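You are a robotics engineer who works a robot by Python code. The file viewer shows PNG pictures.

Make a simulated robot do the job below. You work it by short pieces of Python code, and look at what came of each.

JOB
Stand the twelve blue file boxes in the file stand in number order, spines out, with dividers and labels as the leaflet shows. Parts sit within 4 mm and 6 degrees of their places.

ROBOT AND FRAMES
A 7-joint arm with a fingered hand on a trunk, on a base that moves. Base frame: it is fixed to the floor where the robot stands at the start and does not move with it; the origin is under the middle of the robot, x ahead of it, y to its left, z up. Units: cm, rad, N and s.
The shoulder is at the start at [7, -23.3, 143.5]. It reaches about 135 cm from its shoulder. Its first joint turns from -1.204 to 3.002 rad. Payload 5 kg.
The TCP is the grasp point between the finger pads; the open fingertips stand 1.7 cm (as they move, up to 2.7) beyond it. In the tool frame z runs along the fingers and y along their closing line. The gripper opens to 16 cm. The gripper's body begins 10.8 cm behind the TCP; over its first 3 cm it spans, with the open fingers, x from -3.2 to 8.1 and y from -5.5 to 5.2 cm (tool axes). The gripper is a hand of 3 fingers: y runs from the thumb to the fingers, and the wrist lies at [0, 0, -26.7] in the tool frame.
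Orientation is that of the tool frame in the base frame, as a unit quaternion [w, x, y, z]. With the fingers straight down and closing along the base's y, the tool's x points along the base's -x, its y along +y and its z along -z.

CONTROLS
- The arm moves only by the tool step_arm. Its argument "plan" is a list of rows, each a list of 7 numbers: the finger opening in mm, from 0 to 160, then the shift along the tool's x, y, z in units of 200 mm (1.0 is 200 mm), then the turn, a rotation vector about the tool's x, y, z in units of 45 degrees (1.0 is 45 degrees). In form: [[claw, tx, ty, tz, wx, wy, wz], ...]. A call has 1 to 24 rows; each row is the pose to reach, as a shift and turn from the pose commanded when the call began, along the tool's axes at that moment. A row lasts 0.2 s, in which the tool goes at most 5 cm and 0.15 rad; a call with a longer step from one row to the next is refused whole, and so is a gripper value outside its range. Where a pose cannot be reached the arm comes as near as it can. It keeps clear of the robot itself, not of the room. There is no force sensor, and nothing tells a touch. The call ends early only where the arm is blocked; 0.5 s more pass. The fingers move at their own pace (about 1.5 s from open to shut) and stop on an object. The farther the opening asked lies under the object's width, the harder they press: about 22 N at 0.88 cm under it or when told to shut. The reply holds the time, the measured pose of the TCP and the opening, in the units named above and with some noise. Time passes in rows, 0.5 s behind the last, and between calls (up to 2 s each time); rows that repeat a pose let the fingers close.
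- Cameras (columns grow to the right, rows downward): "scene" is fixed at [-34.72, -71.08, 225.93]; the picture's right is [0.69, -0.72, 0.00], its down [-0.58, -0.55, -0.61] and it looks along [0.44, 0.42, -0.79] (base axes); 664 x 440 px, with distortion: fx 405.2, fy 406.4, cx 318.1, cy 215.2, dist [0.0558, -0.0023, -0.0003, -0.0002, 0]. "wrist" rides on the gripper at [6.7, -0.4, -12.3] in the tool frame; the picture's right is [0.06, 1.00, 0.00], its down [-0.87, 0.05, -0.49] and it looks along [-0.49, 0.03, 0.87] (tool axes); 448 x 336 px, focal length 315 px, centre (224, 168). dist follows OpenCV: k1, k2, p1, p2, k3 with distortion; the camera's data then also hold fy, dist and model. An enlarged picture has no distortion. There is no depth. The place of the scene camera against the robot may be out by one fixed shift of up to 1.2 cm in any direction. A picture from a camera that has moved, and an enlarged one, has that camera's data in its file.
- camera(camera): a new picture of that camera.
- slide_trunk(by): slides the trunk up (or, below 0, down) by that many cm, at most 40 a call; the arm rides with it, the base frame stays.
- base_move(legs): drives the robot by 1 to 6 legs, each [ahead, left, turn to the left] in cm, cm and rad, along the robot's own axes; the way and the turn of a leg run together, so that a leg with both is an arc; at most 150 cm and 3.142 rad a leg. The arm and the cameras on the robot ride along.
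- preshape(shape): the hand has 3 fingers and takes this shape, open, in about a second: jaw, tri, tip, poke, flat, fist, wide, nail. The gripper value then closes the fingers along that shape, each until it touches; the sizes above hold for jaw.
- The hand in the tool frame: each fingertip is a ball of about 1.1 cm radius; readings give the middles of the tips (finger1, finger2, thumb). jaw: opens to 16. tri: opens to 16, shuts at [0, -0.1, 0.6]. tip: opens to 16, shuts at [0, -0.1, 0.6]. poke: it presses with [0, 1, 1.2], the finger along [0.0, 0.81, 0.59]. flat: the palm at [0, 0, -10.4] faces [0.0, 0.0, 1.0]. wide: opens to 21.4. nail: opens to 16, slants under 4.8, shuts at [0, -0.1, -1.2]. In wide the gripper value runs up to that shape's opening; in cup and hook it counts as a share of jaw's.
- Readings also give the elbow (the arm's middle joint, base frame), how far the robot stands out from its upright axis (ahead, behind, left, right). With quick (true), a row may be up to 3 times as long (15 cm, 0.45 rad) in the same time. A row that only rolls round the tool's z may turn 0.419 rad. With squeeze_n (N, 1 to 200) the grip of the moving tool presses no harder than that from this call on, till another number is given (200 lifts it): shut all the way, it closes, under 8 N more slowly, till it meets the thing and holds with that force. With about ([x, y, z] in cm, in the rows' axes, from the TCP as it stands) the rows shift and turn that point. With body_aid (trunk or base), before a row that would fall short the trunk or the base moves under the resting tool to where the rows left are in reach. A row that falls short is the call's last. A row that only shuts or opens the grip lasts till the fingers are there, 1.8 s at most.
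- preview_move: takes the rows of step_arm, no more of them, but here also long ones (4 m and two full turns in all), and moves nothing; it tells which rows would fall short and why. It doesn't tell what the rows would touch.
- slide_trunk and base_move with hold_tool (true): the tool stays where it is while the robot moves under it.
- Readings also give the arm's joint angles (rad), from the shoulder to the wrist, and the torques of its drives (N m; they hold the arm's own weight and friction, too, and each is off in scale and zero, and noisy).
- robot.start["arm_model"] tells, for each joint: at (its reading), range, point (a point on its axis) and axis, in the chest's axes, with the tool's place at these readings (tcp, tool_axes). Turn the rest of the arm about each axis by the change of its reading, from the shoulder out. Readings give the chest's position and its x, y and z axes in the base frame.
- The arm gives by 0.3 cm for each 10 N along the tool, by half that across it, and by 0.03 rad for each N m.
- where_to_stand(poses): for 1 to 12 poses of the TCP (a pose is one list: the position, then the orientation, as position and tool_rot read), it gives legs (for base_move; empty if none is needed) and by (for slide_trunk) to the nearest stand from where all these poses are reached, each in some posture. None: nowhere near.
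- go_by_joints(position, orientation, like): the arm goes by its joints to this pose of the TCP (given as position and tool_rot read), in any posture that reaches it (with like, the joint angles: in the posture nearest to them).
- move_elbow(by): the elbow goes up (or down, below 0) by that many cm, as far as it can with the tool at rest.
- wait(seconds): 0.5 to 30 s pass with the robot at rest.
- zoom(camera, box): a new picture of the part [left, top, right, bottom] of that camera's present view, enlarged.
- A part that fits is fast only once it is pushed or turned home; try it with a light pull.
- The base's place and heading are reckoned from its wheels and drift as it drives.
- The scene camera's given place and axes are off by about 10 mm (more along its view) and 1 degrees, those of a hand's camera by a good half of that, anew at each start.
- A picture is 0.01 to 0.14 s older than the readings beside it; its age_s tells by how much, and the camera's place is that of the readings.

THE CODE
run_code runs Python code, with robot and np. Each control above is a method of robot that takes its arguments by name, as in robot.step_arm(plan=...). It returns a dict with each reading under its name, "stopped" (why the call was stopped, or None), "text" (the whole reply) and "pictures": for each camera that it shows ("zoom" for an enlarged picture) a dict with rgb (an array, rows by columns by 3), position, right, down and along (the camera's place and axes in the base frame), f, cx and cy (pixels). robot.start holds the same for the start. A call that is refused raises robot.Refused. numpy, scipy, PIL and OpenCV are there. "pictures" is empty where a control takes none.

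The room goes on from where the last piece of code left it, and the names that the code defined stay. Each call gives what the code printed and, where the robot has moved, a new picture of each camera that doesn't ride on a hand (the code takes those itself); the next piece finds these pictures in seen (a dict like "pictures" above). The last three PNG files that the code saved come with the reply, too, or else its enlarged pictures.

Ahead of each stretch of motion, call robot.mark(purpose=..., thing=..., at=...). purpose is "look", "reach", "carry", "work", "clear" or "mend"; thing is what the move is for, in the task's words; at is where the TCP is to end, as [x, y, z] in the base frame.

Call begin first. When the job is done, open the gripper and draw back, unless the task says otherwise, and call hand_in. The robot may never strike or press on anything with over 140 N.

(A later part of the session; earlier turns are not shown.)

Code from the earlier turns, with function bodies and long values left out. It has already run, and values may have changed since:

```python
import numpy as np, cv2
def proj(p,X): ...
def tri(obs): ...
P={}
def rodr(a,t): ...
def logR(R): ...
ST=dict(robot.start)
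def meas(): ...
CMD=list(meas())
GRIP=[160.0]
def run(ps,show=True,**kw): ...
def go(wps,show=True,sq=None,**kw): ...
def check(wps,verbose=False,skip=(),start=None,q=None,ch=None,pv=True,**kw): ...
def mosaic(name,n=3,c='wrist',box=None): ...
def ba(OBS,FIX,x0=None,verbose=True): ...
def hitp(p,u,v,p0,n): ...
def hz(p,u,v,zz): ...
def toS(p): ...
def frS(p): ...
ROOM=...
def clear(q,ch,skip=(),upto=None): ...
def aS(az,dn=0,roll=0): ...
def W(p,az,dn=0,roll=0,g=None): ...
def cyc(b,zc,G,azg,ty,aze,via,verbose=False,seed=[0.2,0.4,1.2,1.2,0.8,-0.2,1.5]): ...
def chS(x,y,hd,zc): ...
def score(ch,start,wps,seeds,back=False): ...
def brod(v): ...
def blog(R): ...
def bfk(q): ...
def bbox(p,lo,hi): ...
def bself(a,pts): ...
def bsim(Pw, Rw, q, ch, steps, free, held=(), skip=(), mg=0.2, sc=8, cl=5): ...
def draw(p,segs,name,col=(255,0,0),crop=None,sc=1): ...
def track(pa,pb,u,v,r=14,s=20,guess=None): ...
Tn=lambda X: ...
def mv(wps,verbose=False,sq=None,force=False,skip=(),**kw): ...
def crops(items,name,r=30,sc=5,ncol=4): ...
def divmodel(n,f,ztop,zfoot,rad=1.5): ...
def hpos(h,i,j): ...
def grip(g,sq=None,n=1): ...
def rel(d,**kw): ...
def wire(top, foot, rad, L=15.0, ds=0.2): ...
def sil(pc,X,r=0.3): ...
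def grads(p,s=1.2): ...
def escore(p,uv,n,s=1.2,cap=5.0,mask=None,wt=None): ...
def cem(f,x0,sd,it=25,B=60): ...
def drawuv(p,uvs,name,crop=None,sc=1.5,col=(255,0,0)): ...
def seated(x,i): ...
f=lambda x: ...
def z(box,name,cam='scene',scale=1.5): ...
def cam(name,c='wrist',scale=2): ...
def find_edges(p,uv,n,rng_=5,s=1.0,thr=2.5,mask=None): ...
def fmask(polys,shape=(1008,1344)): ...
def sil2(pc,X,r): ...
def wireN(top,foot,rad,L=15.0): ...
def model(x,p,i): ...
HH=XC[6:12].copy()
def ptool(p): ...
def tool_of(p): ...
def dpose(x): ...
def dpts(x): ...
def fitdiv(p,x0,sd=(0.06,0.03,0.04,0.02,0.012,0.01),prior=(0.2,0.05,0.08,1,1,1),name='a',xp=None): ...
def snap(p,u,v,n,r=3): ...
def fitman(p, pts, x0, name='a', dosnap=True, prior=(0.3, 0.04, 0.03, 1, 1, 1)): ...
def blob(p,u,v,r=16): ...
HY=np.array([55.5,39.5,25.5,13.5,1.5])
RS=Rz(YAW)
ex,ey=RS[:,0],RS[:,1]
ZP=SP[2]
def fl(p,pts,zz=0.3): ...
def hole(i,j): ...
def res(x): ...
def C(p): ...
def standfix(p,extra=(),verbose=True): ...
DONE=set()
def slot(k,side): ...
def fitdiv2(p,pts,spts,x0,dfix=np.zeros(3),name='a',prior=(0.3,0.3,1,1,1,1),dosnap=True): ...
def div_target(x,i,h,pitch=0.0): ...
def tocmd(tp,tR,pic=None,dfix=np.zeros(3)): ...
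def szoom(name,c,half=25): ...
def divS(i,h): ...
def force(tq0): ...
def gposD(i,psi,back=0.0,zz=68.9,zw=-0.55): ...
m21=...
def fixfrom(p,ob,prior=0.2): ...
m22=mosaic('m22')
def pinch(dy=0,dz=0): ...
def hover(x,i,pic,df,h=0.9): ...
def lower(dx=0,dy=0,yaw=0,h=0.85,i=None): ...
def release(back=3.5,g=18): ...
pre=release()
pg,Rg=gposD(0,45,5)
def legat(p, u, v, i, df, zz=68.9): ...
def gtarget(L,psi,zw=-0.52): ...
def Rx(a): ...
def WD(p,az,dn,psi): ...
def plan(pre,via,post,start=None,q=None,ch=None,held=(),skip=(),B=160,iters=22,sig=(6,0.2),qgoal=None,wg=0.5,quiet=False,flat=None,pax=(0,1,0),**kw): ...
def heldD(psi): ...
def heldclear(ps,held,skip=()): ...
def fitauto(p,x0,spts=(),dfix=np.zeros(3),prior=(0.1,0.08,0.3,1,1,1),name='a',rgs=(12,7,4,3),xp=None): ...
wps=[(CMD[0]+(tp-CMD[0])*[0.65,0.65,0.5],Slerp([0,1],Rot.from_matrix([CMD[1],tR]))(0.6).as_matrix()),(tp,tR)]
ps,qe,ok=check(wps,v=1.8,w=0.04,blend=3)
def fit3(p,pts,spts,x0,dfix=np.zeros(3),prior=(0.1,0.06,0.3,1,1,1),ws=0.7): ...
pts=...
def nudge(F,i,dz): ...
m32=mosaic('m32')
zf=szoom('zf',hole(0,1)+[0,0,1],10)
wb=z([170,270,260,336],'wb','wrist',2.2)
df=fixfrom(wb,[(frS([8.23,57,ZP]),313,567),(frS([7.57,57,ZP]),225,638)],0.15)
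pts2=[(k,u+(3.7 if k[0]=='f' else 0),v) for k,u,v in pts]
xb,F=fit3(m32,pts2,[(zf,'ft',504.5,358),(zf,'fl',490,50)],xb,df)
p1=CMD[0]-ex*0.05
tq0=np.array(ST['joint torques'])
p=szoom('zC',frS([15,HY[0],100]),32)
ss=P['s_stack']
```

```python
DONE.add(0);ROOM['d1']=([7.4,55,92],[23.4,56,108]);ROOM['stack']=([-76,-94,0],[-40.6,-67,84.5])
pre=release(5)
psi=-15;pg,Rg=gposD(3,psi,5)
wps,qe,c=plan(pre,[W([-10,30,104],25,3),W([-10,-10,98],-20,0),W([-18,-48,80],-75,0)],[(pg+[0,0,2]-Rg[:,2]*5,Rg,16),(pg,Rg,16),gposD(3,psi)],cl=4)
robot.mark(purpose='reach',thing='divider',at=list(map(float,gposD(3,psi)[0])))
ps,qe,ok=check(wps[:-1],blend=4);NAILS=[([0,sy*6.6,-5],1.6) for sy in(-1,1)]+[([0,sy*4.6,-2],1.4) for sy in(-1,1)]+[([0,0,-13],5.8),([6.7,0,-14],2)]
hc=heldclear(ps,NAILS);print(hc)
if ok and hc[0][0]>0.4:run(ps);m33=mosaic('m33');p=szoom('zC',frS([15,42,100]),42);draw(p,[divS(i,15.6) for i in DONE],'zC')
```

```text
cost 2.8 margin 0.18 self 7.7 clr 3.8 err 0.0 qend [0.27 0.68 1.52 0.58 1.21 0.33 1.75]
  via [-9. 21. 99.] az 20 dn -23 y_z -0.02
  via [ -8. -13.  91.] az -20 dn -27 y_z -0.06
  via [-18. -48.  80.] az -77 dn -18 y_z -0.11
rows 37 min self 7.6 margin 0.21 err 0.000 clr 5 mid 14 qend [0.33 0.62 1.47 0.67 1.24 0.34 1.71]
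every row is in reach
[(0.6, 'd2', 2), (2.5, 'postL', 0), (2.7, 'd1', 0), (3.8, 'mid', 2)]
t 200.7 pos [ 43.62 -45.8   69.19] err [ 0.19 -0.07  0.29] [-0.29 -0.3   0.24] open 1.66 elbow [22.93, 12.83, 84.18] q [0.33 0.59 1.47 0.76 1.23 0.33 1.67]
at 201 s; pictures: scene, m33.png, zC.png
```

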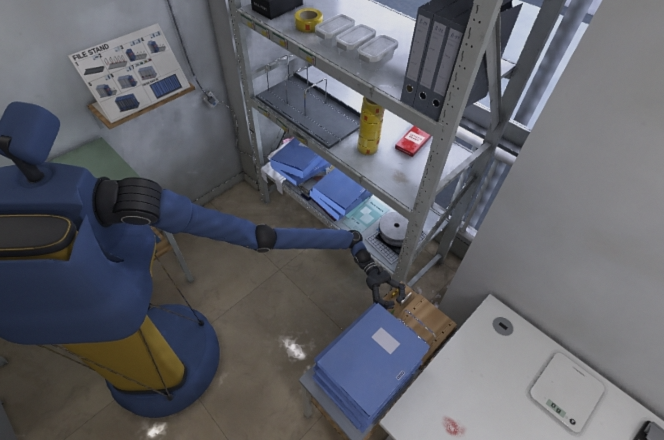

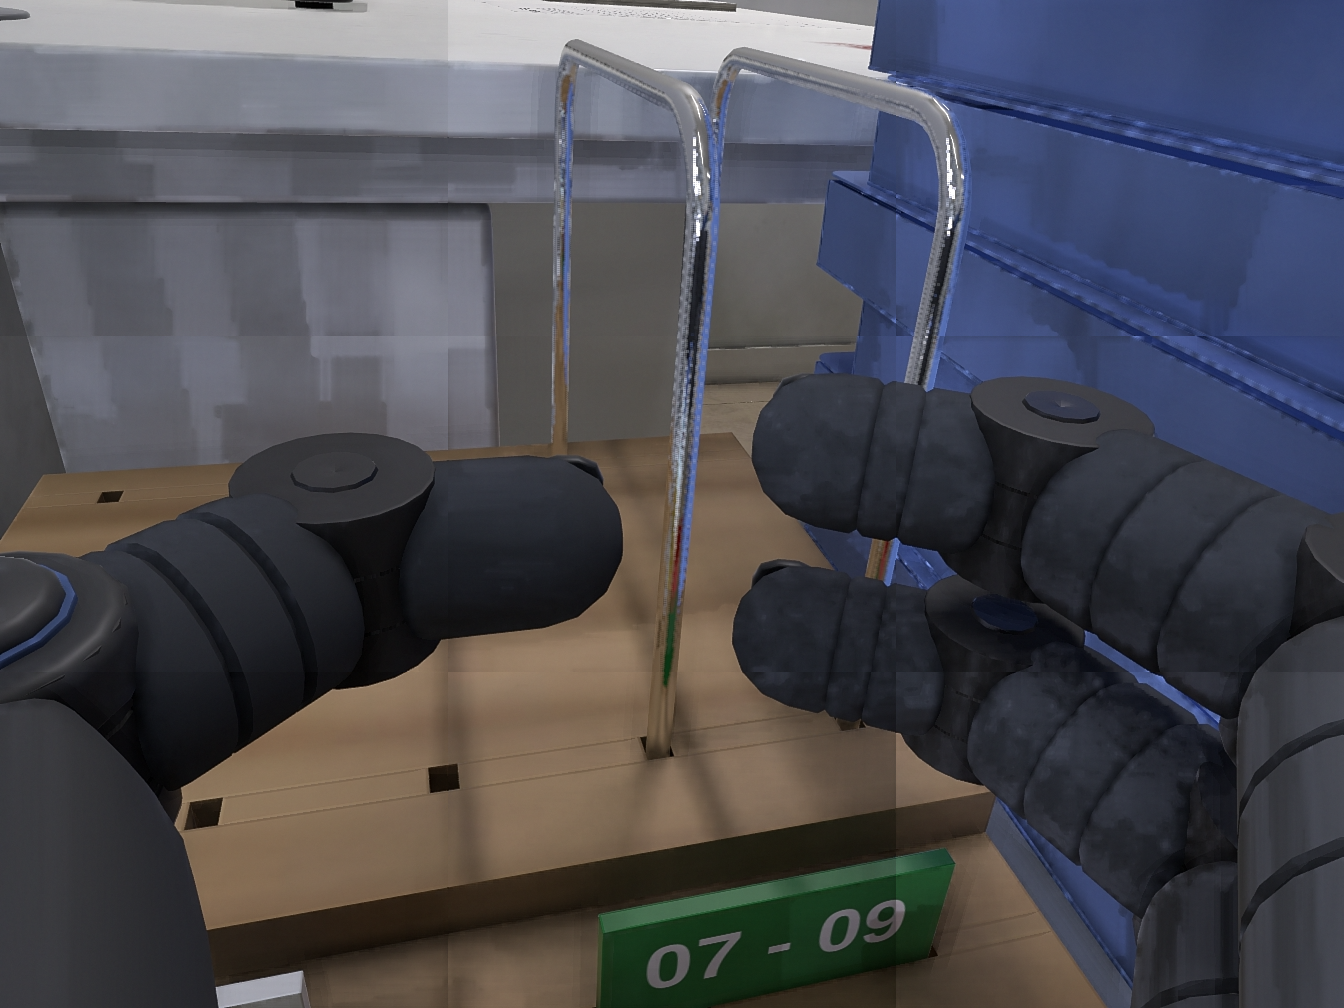

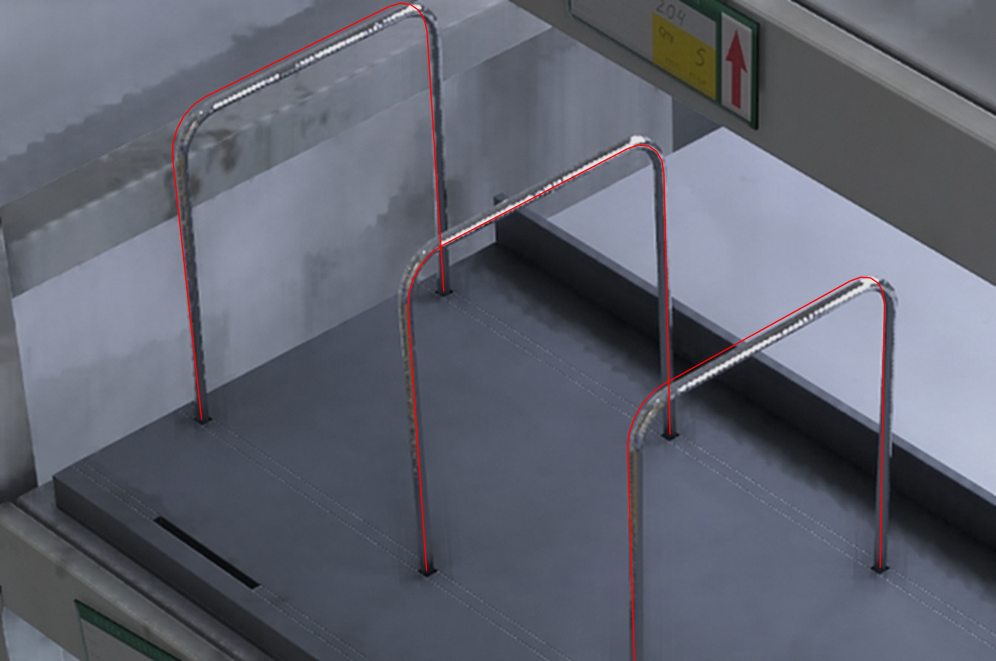

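```python
df=fixfrom(m33,[(hpos(HH,3,0),656.5,746.5),(hpos(HH,2,0),443.3,778.5),(hpos(HH,1,0),204,813.5),(hpos(HH,0,1),110.5,497)])
L=legat(m33,692,350,3,df);print(RS.T@(L-hpos(HH,3,0)))
tp,tR=tocmd(*gtarget(L,-15),m33,df)
go([(tp,tR)],v=2.0);m34=mosaic('m34')
print(proj(C(m34),[hpos(HH,3,0)-df,L-df]))
```

```text
fix [-0.1   0.04  0.17] [-0.8  1.1  0.3  0.1  0.9  0.  -0.7 -1.9]
[-0.14  0.    9.26]
t 202.2 pos [ 41.8  -50.49  68.92] err [0.42 0.05 0.34] [-0.14 -0.19  0.42] open 1.66 elbow [22.74, 8.91, 86.1] q [0.27 0.65 1.51 0.67 1.19 0.31 1.7 ]
[[643.21 925.63]
 [688.47 512.93]]
at 202 s; pictures: scene, m34.png
```

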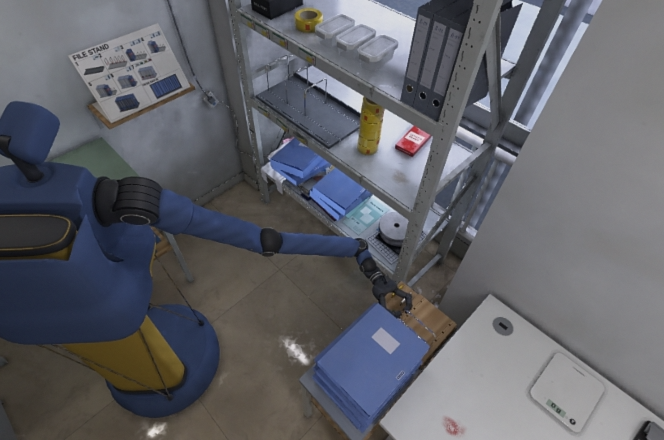

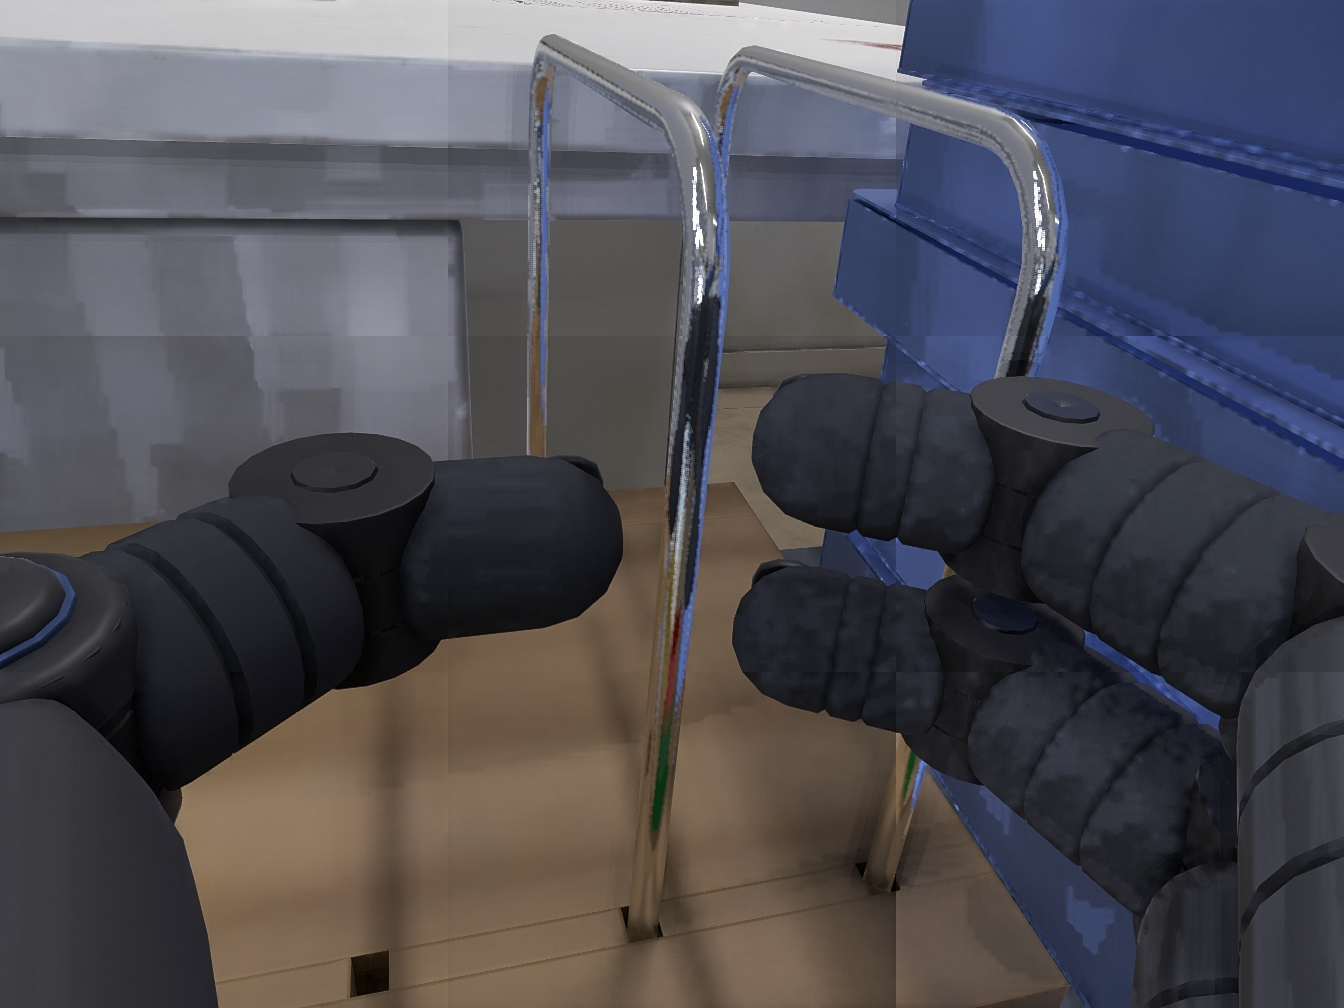

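```python
print(ST.keys())
print(meas())
print(ROOM)
```

```text
dict_keys(['stopped', 'text', 'time_s', 'position', 'tool_rot', 'opening', 'shape', 'fingertips', 'joint angles', 'joint torques', 'elbow', 'trunk travel left (down, up)', 'robot x, y, heading', 'stands out', 'chest position', 'chest axes', 'pictures', 'arm_model', "joints allow a turn about the tool's z of", 'stopped in row 9'])
(array([ 41.8 , -50.49,  68.92]), array([[ 0.  , -0.94, -0.34],
       [-0.  ,  0.34, -0.94],
       [ 1.  ,  0.  , -0.  ]]))
{'upper': ([-2, -58, 132], [45, 66, 200]), 'mid': ([-2, -58, 83], [45, 66, 92.5]), 'low': ([-2, -58, 0], [45, 66, 38]), 'postR': ([-3, -58, 0], [4, -50, 200]), 'postL': ([-2.3, 59.5, 0], [2, 66, 200]), 'stool': ([-78, -95, 0], [-11, -61.5, 59]), 'stack': ([-76, -94, 0], [-40.6, -67, 84.5]), 'desk': ([-71, -200, 0], [0, -95, 76]), 'wall': ([0.5, -200, 0], [30, -78, 250]), 'green': ([-200, 48, 0], [-70, 110, 76]), 'ledge': ([-85, 75, 85], [-15, 110, 140]), 'tape': ([9, -19, 90], [20, -7, 122]), 'divs': ([-36.2, -91.5, 59], [-30, -75.2, 74.3]), 'd2': ([7.4, 39, 92], [23.4, 40, 108]), 'd3': ([7.4, 25, 92], [23.4, 26, 108]), 'd1': ([7.4, 55, 92], [23.4, 56, 108])}
at 202 s; pictures: none, as the robot has not moved
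```

View /tmp/m34.png

```text
The path /tmp/m34.png does not exist. Please provide a valid path.
```

```python
import os;print(os.getcwd())
m34=P['m34']
p,R=tool_of(m34);h=R.T@(hz(C(m34),642,922,HH[2])-p);print('hole in tool',h)
m=mosaic('m35')
print(CMD[0],toS(CMD[0]),ST['joint angles'],GRIP)
```

```text
/workdir/runs/start0
hole in tool [-9.13 -0.29 -0.48]
[ 41.38 -50.54  68.58] [-31.33 -76.3   68.58] [0.272, 0.648, 1.513, 0.672, 1.194, 0.311, 1.703] [16.0]
at 202 s; pictures: m35.png
```

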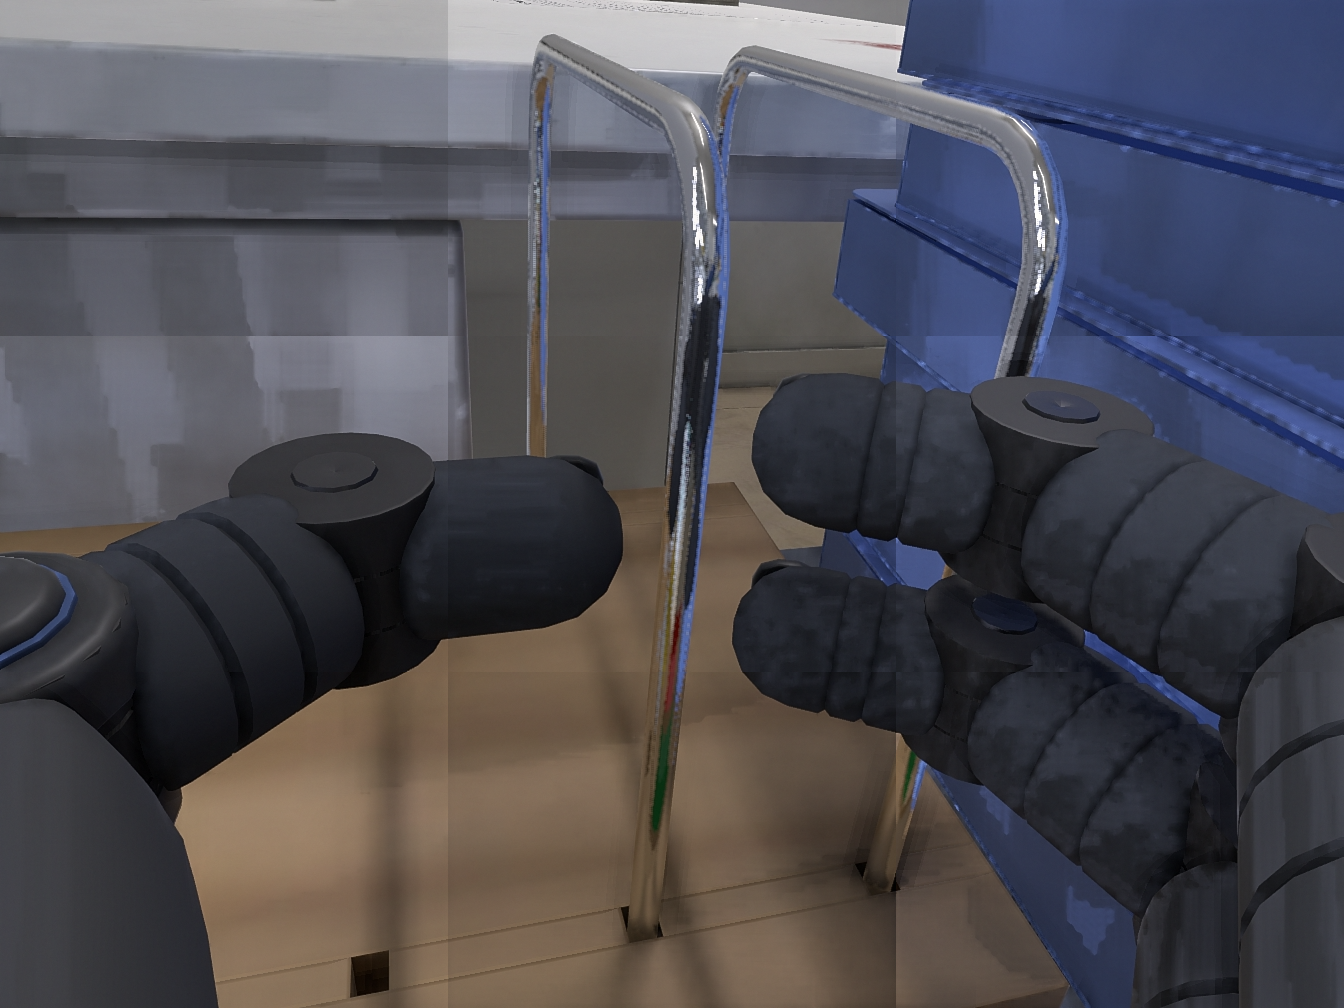

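```python
pinch(0.14,0.02)
m=mosaic('m36')
pL=CMD[0]+[0,0,3.7]
pre=[(pL,CMD[1]),(pL+[0,0,4]+ey*6+ex*1.5,CMD[1]@Rx(-15).T@rodr(np.array([0,1.,0]),np.radians(-4))@Rx(-15))]
print(CMD[1],RS.T@pre[1][1]@Rx(-15).T, aS(-90,4)) 
```

```text
[[1.5, 0.8, -1.21], [-1.51, 0.82, -1.19], [0.04, -1.33, -1.27]]
[[1.54, 0.76, -1.06], [-1.5, 0.84, -1.04], [0.04, -1.33, -1.27]]
[[ 0.01 -0.94 -0.35]
 [-0.    0.35 -0.94]
 [ 1.    0.01 -0.  ]] [[ 0.01 -1.   -0.01]
 [-0.07  0.01 -1.  ]
 [ 1.    0.01 -0.07]] [[-0.01 -1.   -0.09]
 [-0.07  0.09 -0.99]
 [ 1.   -0.   -0.07]]
at 205 s; pictures: scene, m36.png
```

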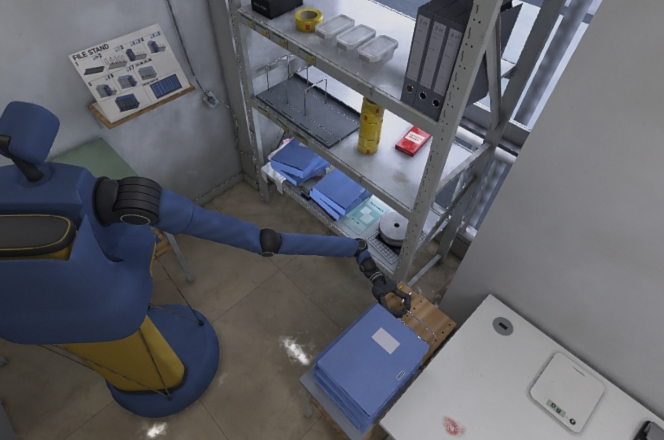

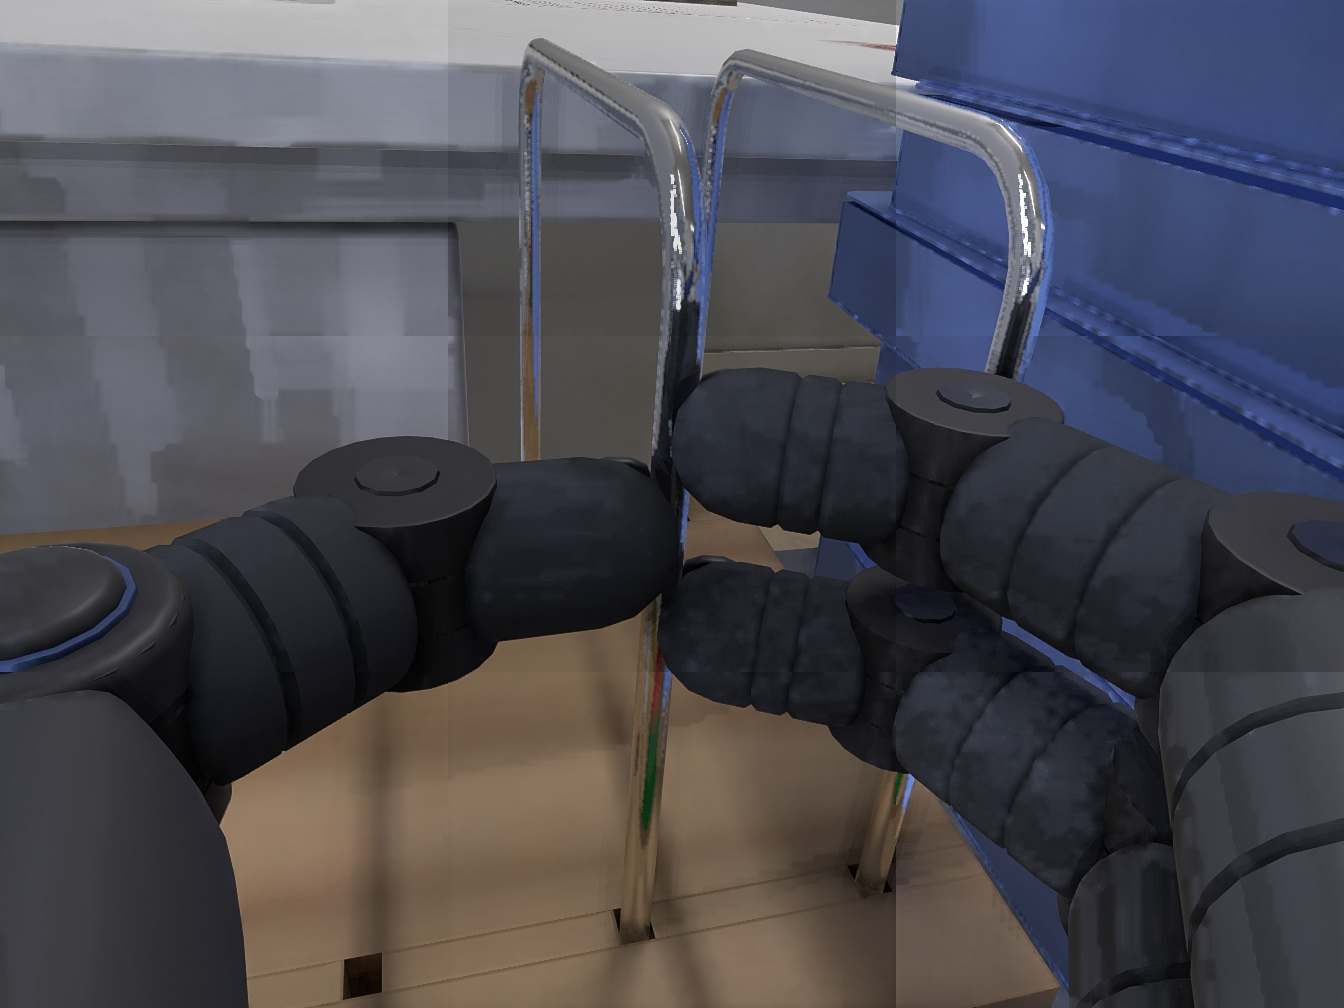

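```python
psi=-15
ROOM['divs']=([-36.2,-91.5,59],[-35,-75.2,74.3])
pL=CMD[0]+[0,0,3.7];Rt=CMD[1]@Rx(psi).T@rodr(np.array([0,1.,0]),np.radians(-4))@Rx(psi)
pre=[(pL,CMD[1]),(pL+[0,0,5]+ey*1.5+ex*1.0,Rt)]
via=[WD([-29,-55,88],-75,5,psi),WD([-26,-25,101],-40,8,psi),WD([-20,2,110],-10,10,psi)]
post=[WD([-4,10.5,111],0,12,psi)]
wp,qe,c=plan(pre,via,post,held=heldD(psi),flat=0.6,pax=Rx(psi).T@[0,1,0],cl=4)
ps,qe,ok=check(wp,True,v=3.2,w=0.08)
print(heldclear(ps,heldD(psi)))
```

```text
cost 2.1 margin 0.23 self 7.2 clr 2.9 err 0.0 qend [ 0.59  0.09  0.44  1.95  1.05 -0.73  0.59]
  via [-23. -58.  96.] az -91 dn 1 y_z 0.01
  via [-17. -37. 109.] az -66 dn 1 y_z 0.00
  via [-10.  -5. 117.] az -28 dn 2 y_z 0.01
0 [ 41. -51.  69.] [0.28 0.67 1.52 0.63 1.2  0.33 1.71] e 0.00 self 18.2 elb [23.  8. 87.] clr 5 stool 14
3 [ 43. -48.  77.] [0.27 0.58 1.42 0.97 1.22 0.13 1.49] e 0.00 self 16.6 elb [21. 12. 84.] clr 13 stack 14
6 [ 46. -43.  84.] [0.29 0.5  1.31 1.22 1.23 0.03 1.31] e 0.00 self 15.2 elb [20. 16. 82.] clr 13 mid 12
9 [ 49. -37.  91.] [ 0.31  0.45  1.21  1.41  1.23 -0.02  1.18] e 0.00 self 14.2 elb [20. 19. 80.] clr 14 mid 12
12 [ 52. -31.  97.] [ 0.33  0.41  1.11  1.57  1.23 -0.08  1.05] e 0.00 self 13.2 elb [19. 22. 80.] clr 16 mid 12
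15 [ 55. -24. 102.] [ 0.34  0.35  1.    1.74  1.21 -0.16  0.93] e 0.00 self 12.0 elb [18. 25. 79.] clr 18 mid 14
18 [ 57. -16. 106.] [ 0.37  0.31  0.9   1.88  1.19 -0.23  0.81] e 0.00 self 11.1 elb [18. 28. 79.] clr 21 mid 14
21 [ 60.  -8. 110.] [ 0.4   0.27  0.8   1.98  1.17 -0.32  0.73] e 0.00 self 10.2 elb [18. 31. 79.] clr 24 mid 14
24 [ 63.   1. 112.] [ 0.43  0.22  0.7   2.06  1.14 -0.41  0.66] e 0.00 self 9.2 elb [17. 34. 79.] clr 26 upper 14
27 [ 66.   9. 115.] [ 0.46  0.19  0.61  2.1   1.11 -0.51  0.62] e 0.00 self 8.5 elb [17. 37. 79.] clr 25 upper 14
30 [ 68.  18. 116.] [ 0.5   0.16  0.54  2.11  1.07 -0.61  0.6 ] e 0.00 self 8.0 elb [18. 40. 80.] clr 23 upper 14
33 [ 72.  26. 114.] [ 0.54  0.12  0.48  2.05  1.06 -0.68  0.59] e 0.00 self 7.5 elb [18. 43. 81.] clr 22 upper 14
36 [ 76.  33. 111.] [ 0.58  0.09  0.45  1.96  1.05 -0.73  0.59] e 0.00 self 7.2 elb [18. 46. 82.] clr 21 upper 14
37 [ 76.  34. 111.] [ 0.59  0.09  0.45  1.95  1.05 -0.73  0.59] e 0.00 self 7.2 elb [18. 46. 82.] clr 21 upper 14
rows 38 min self 7.2 margin 0.23 err 0.000 clr 5 stool 14 qend [ 0.59  0.09  0.45  1.95  1.05 -0.73  0.59]
every row is in reach
[(-2.4, 'stool', 0), (2.9, 'divs', 0), (2.9, 'mid', 37), (3.0, 'tape', 31)]
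at 205 s; pictures: scene
```

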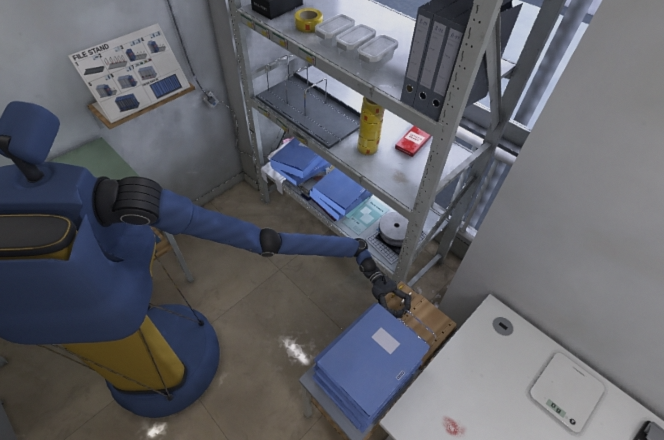

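```python
wp2=pre+[WD([-24,-58,95],-88,4,psi),WD([-19,-37,108],-64,4,psi),WD([-14,-4,116],-25,5,psi)]+post
ps,qe,ok=check(wp2,False,v=3.2,w=0.08);hc=heldclear(ps[3:],heldD(psi));print(hc)
if ok and hc[0][0]>2:
    robot.mark(purpose='carry',thing='divider',at=list(map(float,post[0][0])))
    run(ps)
    m=mosaic('m37');s=szoom('zA',frS([8,HY[3],106]),32)
```

```text
rows 38 min self 7.0 margin 0.08 err 0.000 clr 5 stool 14 qend [ 0.59  0.09  0.44  1.95  1.05 -0.73  0.59]
every row is in reach
[(2.9, 'mid', 34), (4.1, 'divs', 0), (4.6, 'stool', 0), (5.4, 'tape', 29)]
t 213.3 pos [ 75.86  33.99 111.03] err [-0.22  0.41  0.03] [-0.32 -0.05  0.24] open 0.02 elbow [16.04, 54.15, 84.25] q [ 0.67 -0.05  0.57  1.98  0.93 -0.67  0.48]
at 213 s; pictures: scene, m37.png, zA.png
```

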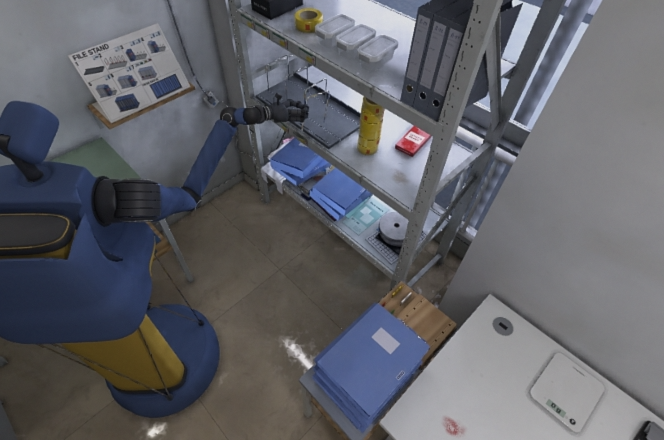

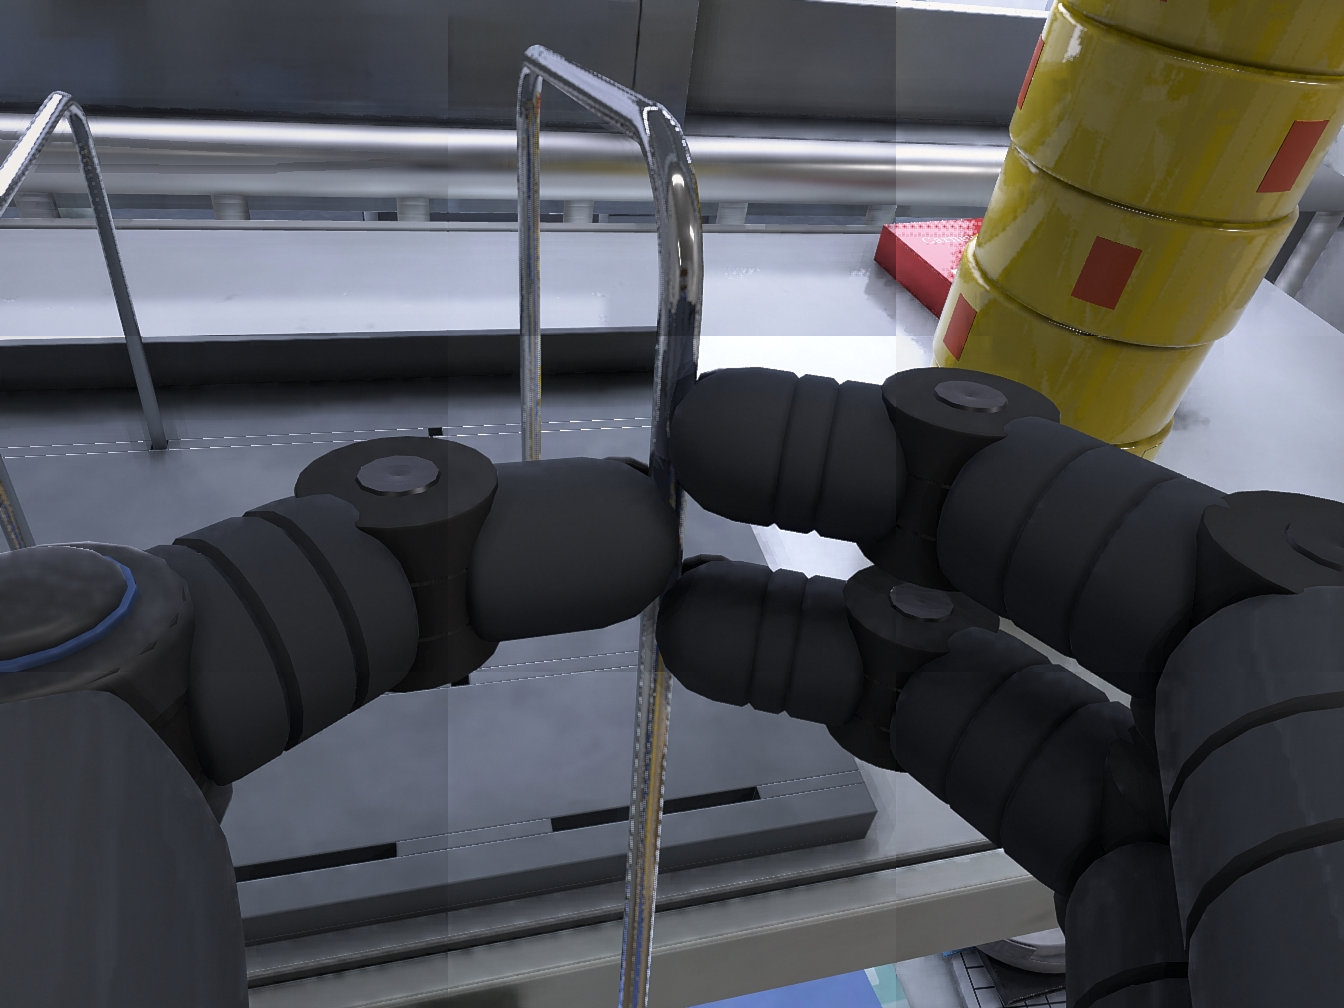

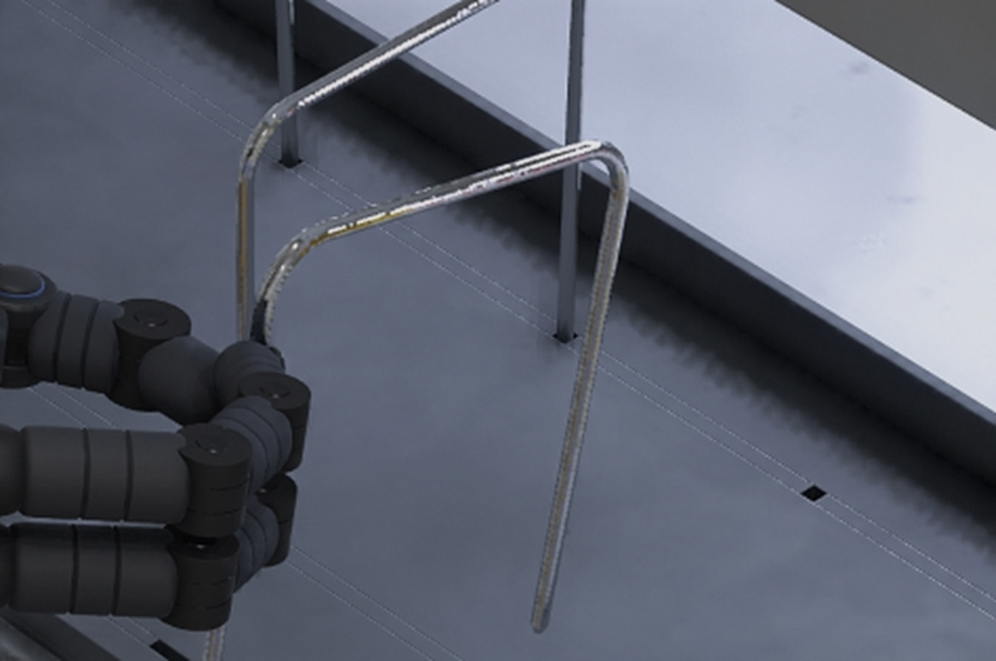

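```python
m=P['m37'];s=P['zA']
crops([(m,529,170),(m,531,430),(m,679,320),(m,636,960),(m,595,88),(m,435,431),(m,159,443),(m,461,682),(s,540,625),(s,611,230),(s,813,493),(s,566,338)],'a',r=30,sc=5)
```

```text
at 213 s; pictures: a.png
```

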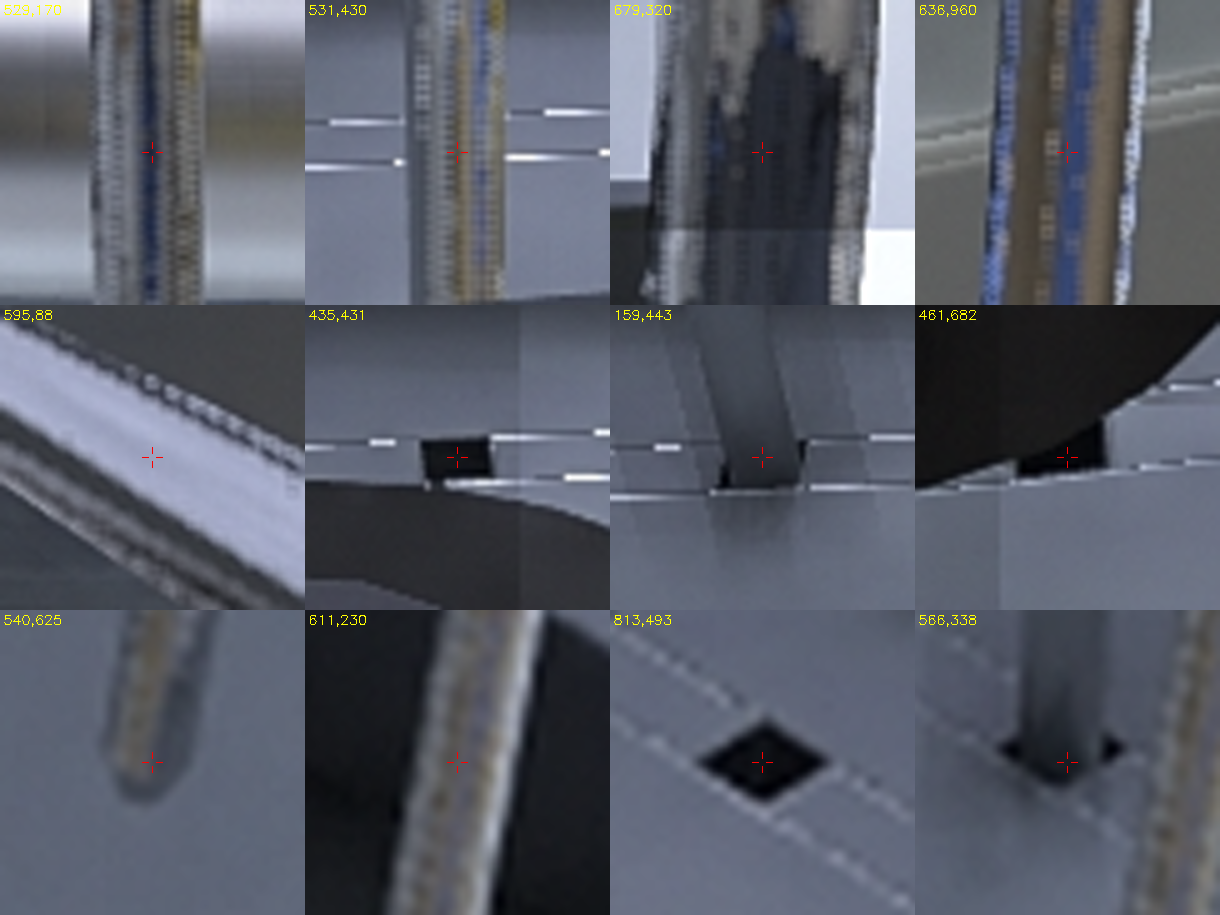

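```python
m=P['m37'];s=P['zA']
df=fixfrom(m,[(hole(3,1),435,431.2),(hole(2,1),159,445),(hole(3,0),460,680)])
print(proj(C(s),hole(3,1)),proj(C(s),hole(2,1)))
pts=[('fL',516.8,170),('fR',539.6,170),('fL',520.8,430),('fR',540.6,430),('nL',657.6,320),('nR',701,320),('nL',621,960),('nR',650.6,960),('tU',595,72),('tD',595,113)]
x,F=fit3(m,pts,[(s,'ft',539,630),(s,'fl',612,230)],[-0.17,-0.15,4.94,np.radians(15),0.015,0],df)
x,F=fit3(m,pts,[],[-0.17,-0.15,4.94,np.radians(15),0.015,0],df)
```

```text
fix [ 0.02 -0.33  0.03] [ 0.2  0.6 -0.3 -0.2  0.4 -0.3]
[[814.08 491.37]] [[565.06 334.02]]
y -0.26 z -0.22 top 4.94 yaw/sag/lean [14.91  0.87 -0.38] res [-0.3  0.7 -0.4  0.5  0.  -0.2 -0.4  0.4  0.2 -0.2 -0.1 -0.1 -1.3]
  feet in S [-7.11 11.   99.41] [ 7.51 11.02 96.08] leg dir [12.72  0.31 55.87]
y -0.26 z -0.16 top 4.93 yaw/sag/lean [14.93  0.95 -0.38] res [-0.4  0.6 -0.5  0.4 -0.  -0.1 -0.5  0.5  0.3 -0.4]
  feet in S [-7.07 10.99 99.41] [ 7.55 11.02 96.06] leg dir [12.79  0.29 55.85]
at 213 s; pictures: none, as the robot has not moved
```

```python
x,F=fit3(m,pts,[(s,'ft',539,630),(s,'fl',612,230)],[-0.17,-0.15,4.94,np.radians(15),0.015,0],df)
xD4=x
robot.mark(purpose='carry',thing='divider',at=list(map(float,div_target(x,3,-1.5)[0])))
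hover(x,3,m,df)
m=mosaic('m38');s=szoom('zA',frS([15.4,HY[3],95]),26)
draw(s,[divS(3,17.1+0.9)],'zB')
```

```text
y -0.26 z -0.22 top 4.94 yaw/sag/lean [14.91  0.87 -0.38] res [-0.3  0.7 -0.4  0.5  0.  -0.2 -0.4  0.4  0.2 -0.2 -0.1 -0.1 -1.3]
  feet in S [-7.11 11.   99.41] [ 7.51 11.02 96.08] leg dir [12.72  0.31 55.87]
rows 12 min self 5.8 margin 0.37 err 0.000 clr 9 mid 14 qend [ 0.6   0.06  0.63  1.62  0.54 -0.35  1.03]
every row is in reach
t 216.2 pos [ 88.34  35.34 104.91] err [-0.22  0.4   0.12] [ 0.01 -0.1   0.07] open 0.02 elbow [17.37, 47.83, 82.14] q [ 0.6   0.05  0.62  1.64  0.55 -0.35  1.01]
at 216 s; pictures: scene, m38.png, zA.png, zB.png
```

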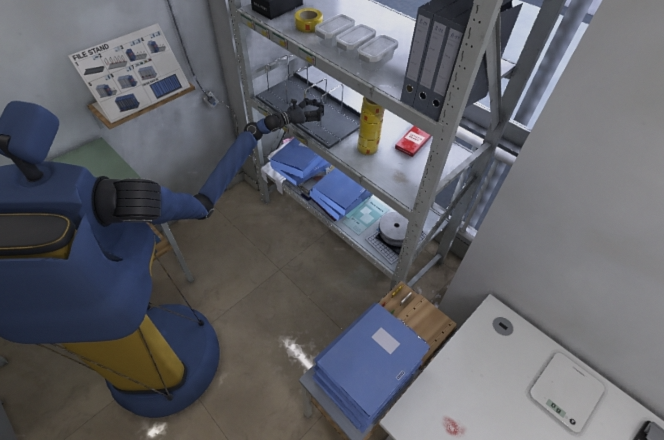

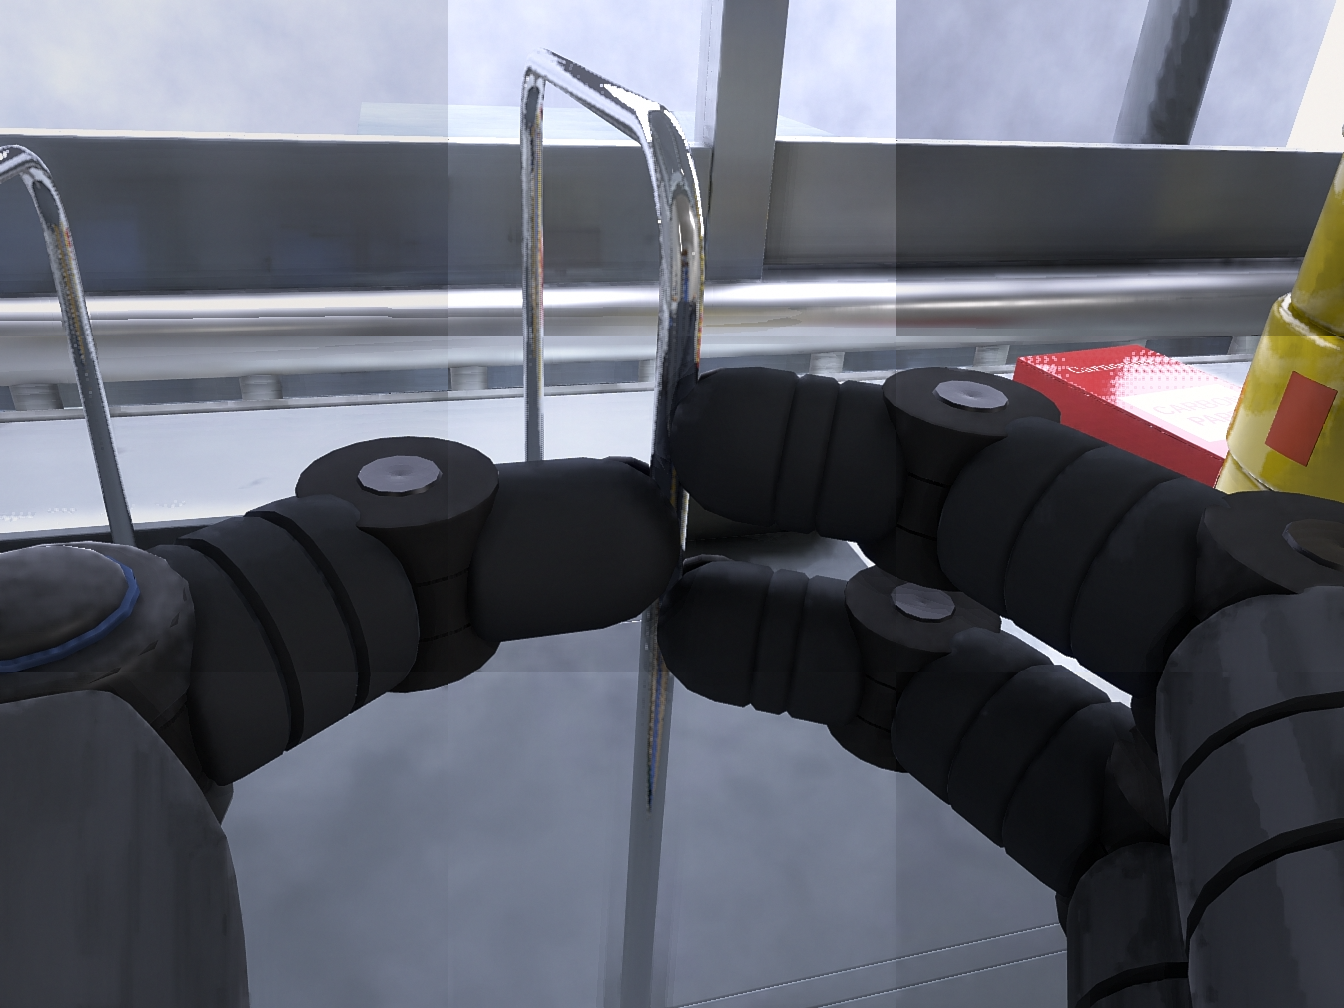

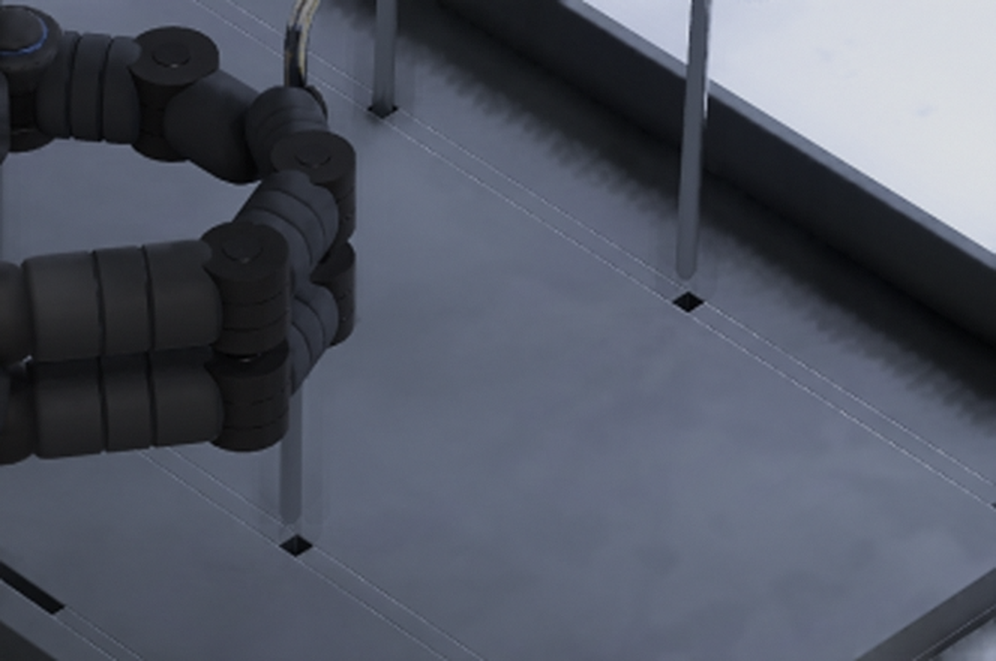

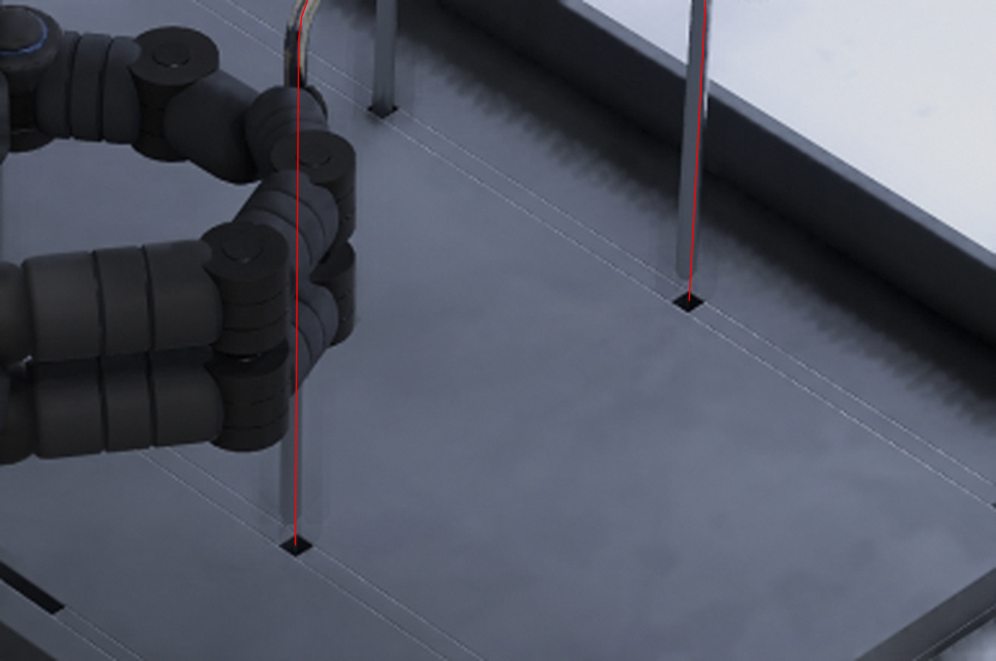

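```python
m=P['m38'];s=P['zA']
crops([(m,533,170),(m,534,430),(m,679,320),(m,636,960),(m,595,88),(s,290,520),(s,686,273),(s,696,60),(s,296,50),(s,296,545),(s,688,301),(m,112,480)],'a',r=30,sc=5)
print(proj(C(s),[hole(3,0),hole(3,1)]))
```

```text
[[294.9  544.7 ]
 [688.75 300.32]]
at 216 s; pictures: a.png
```

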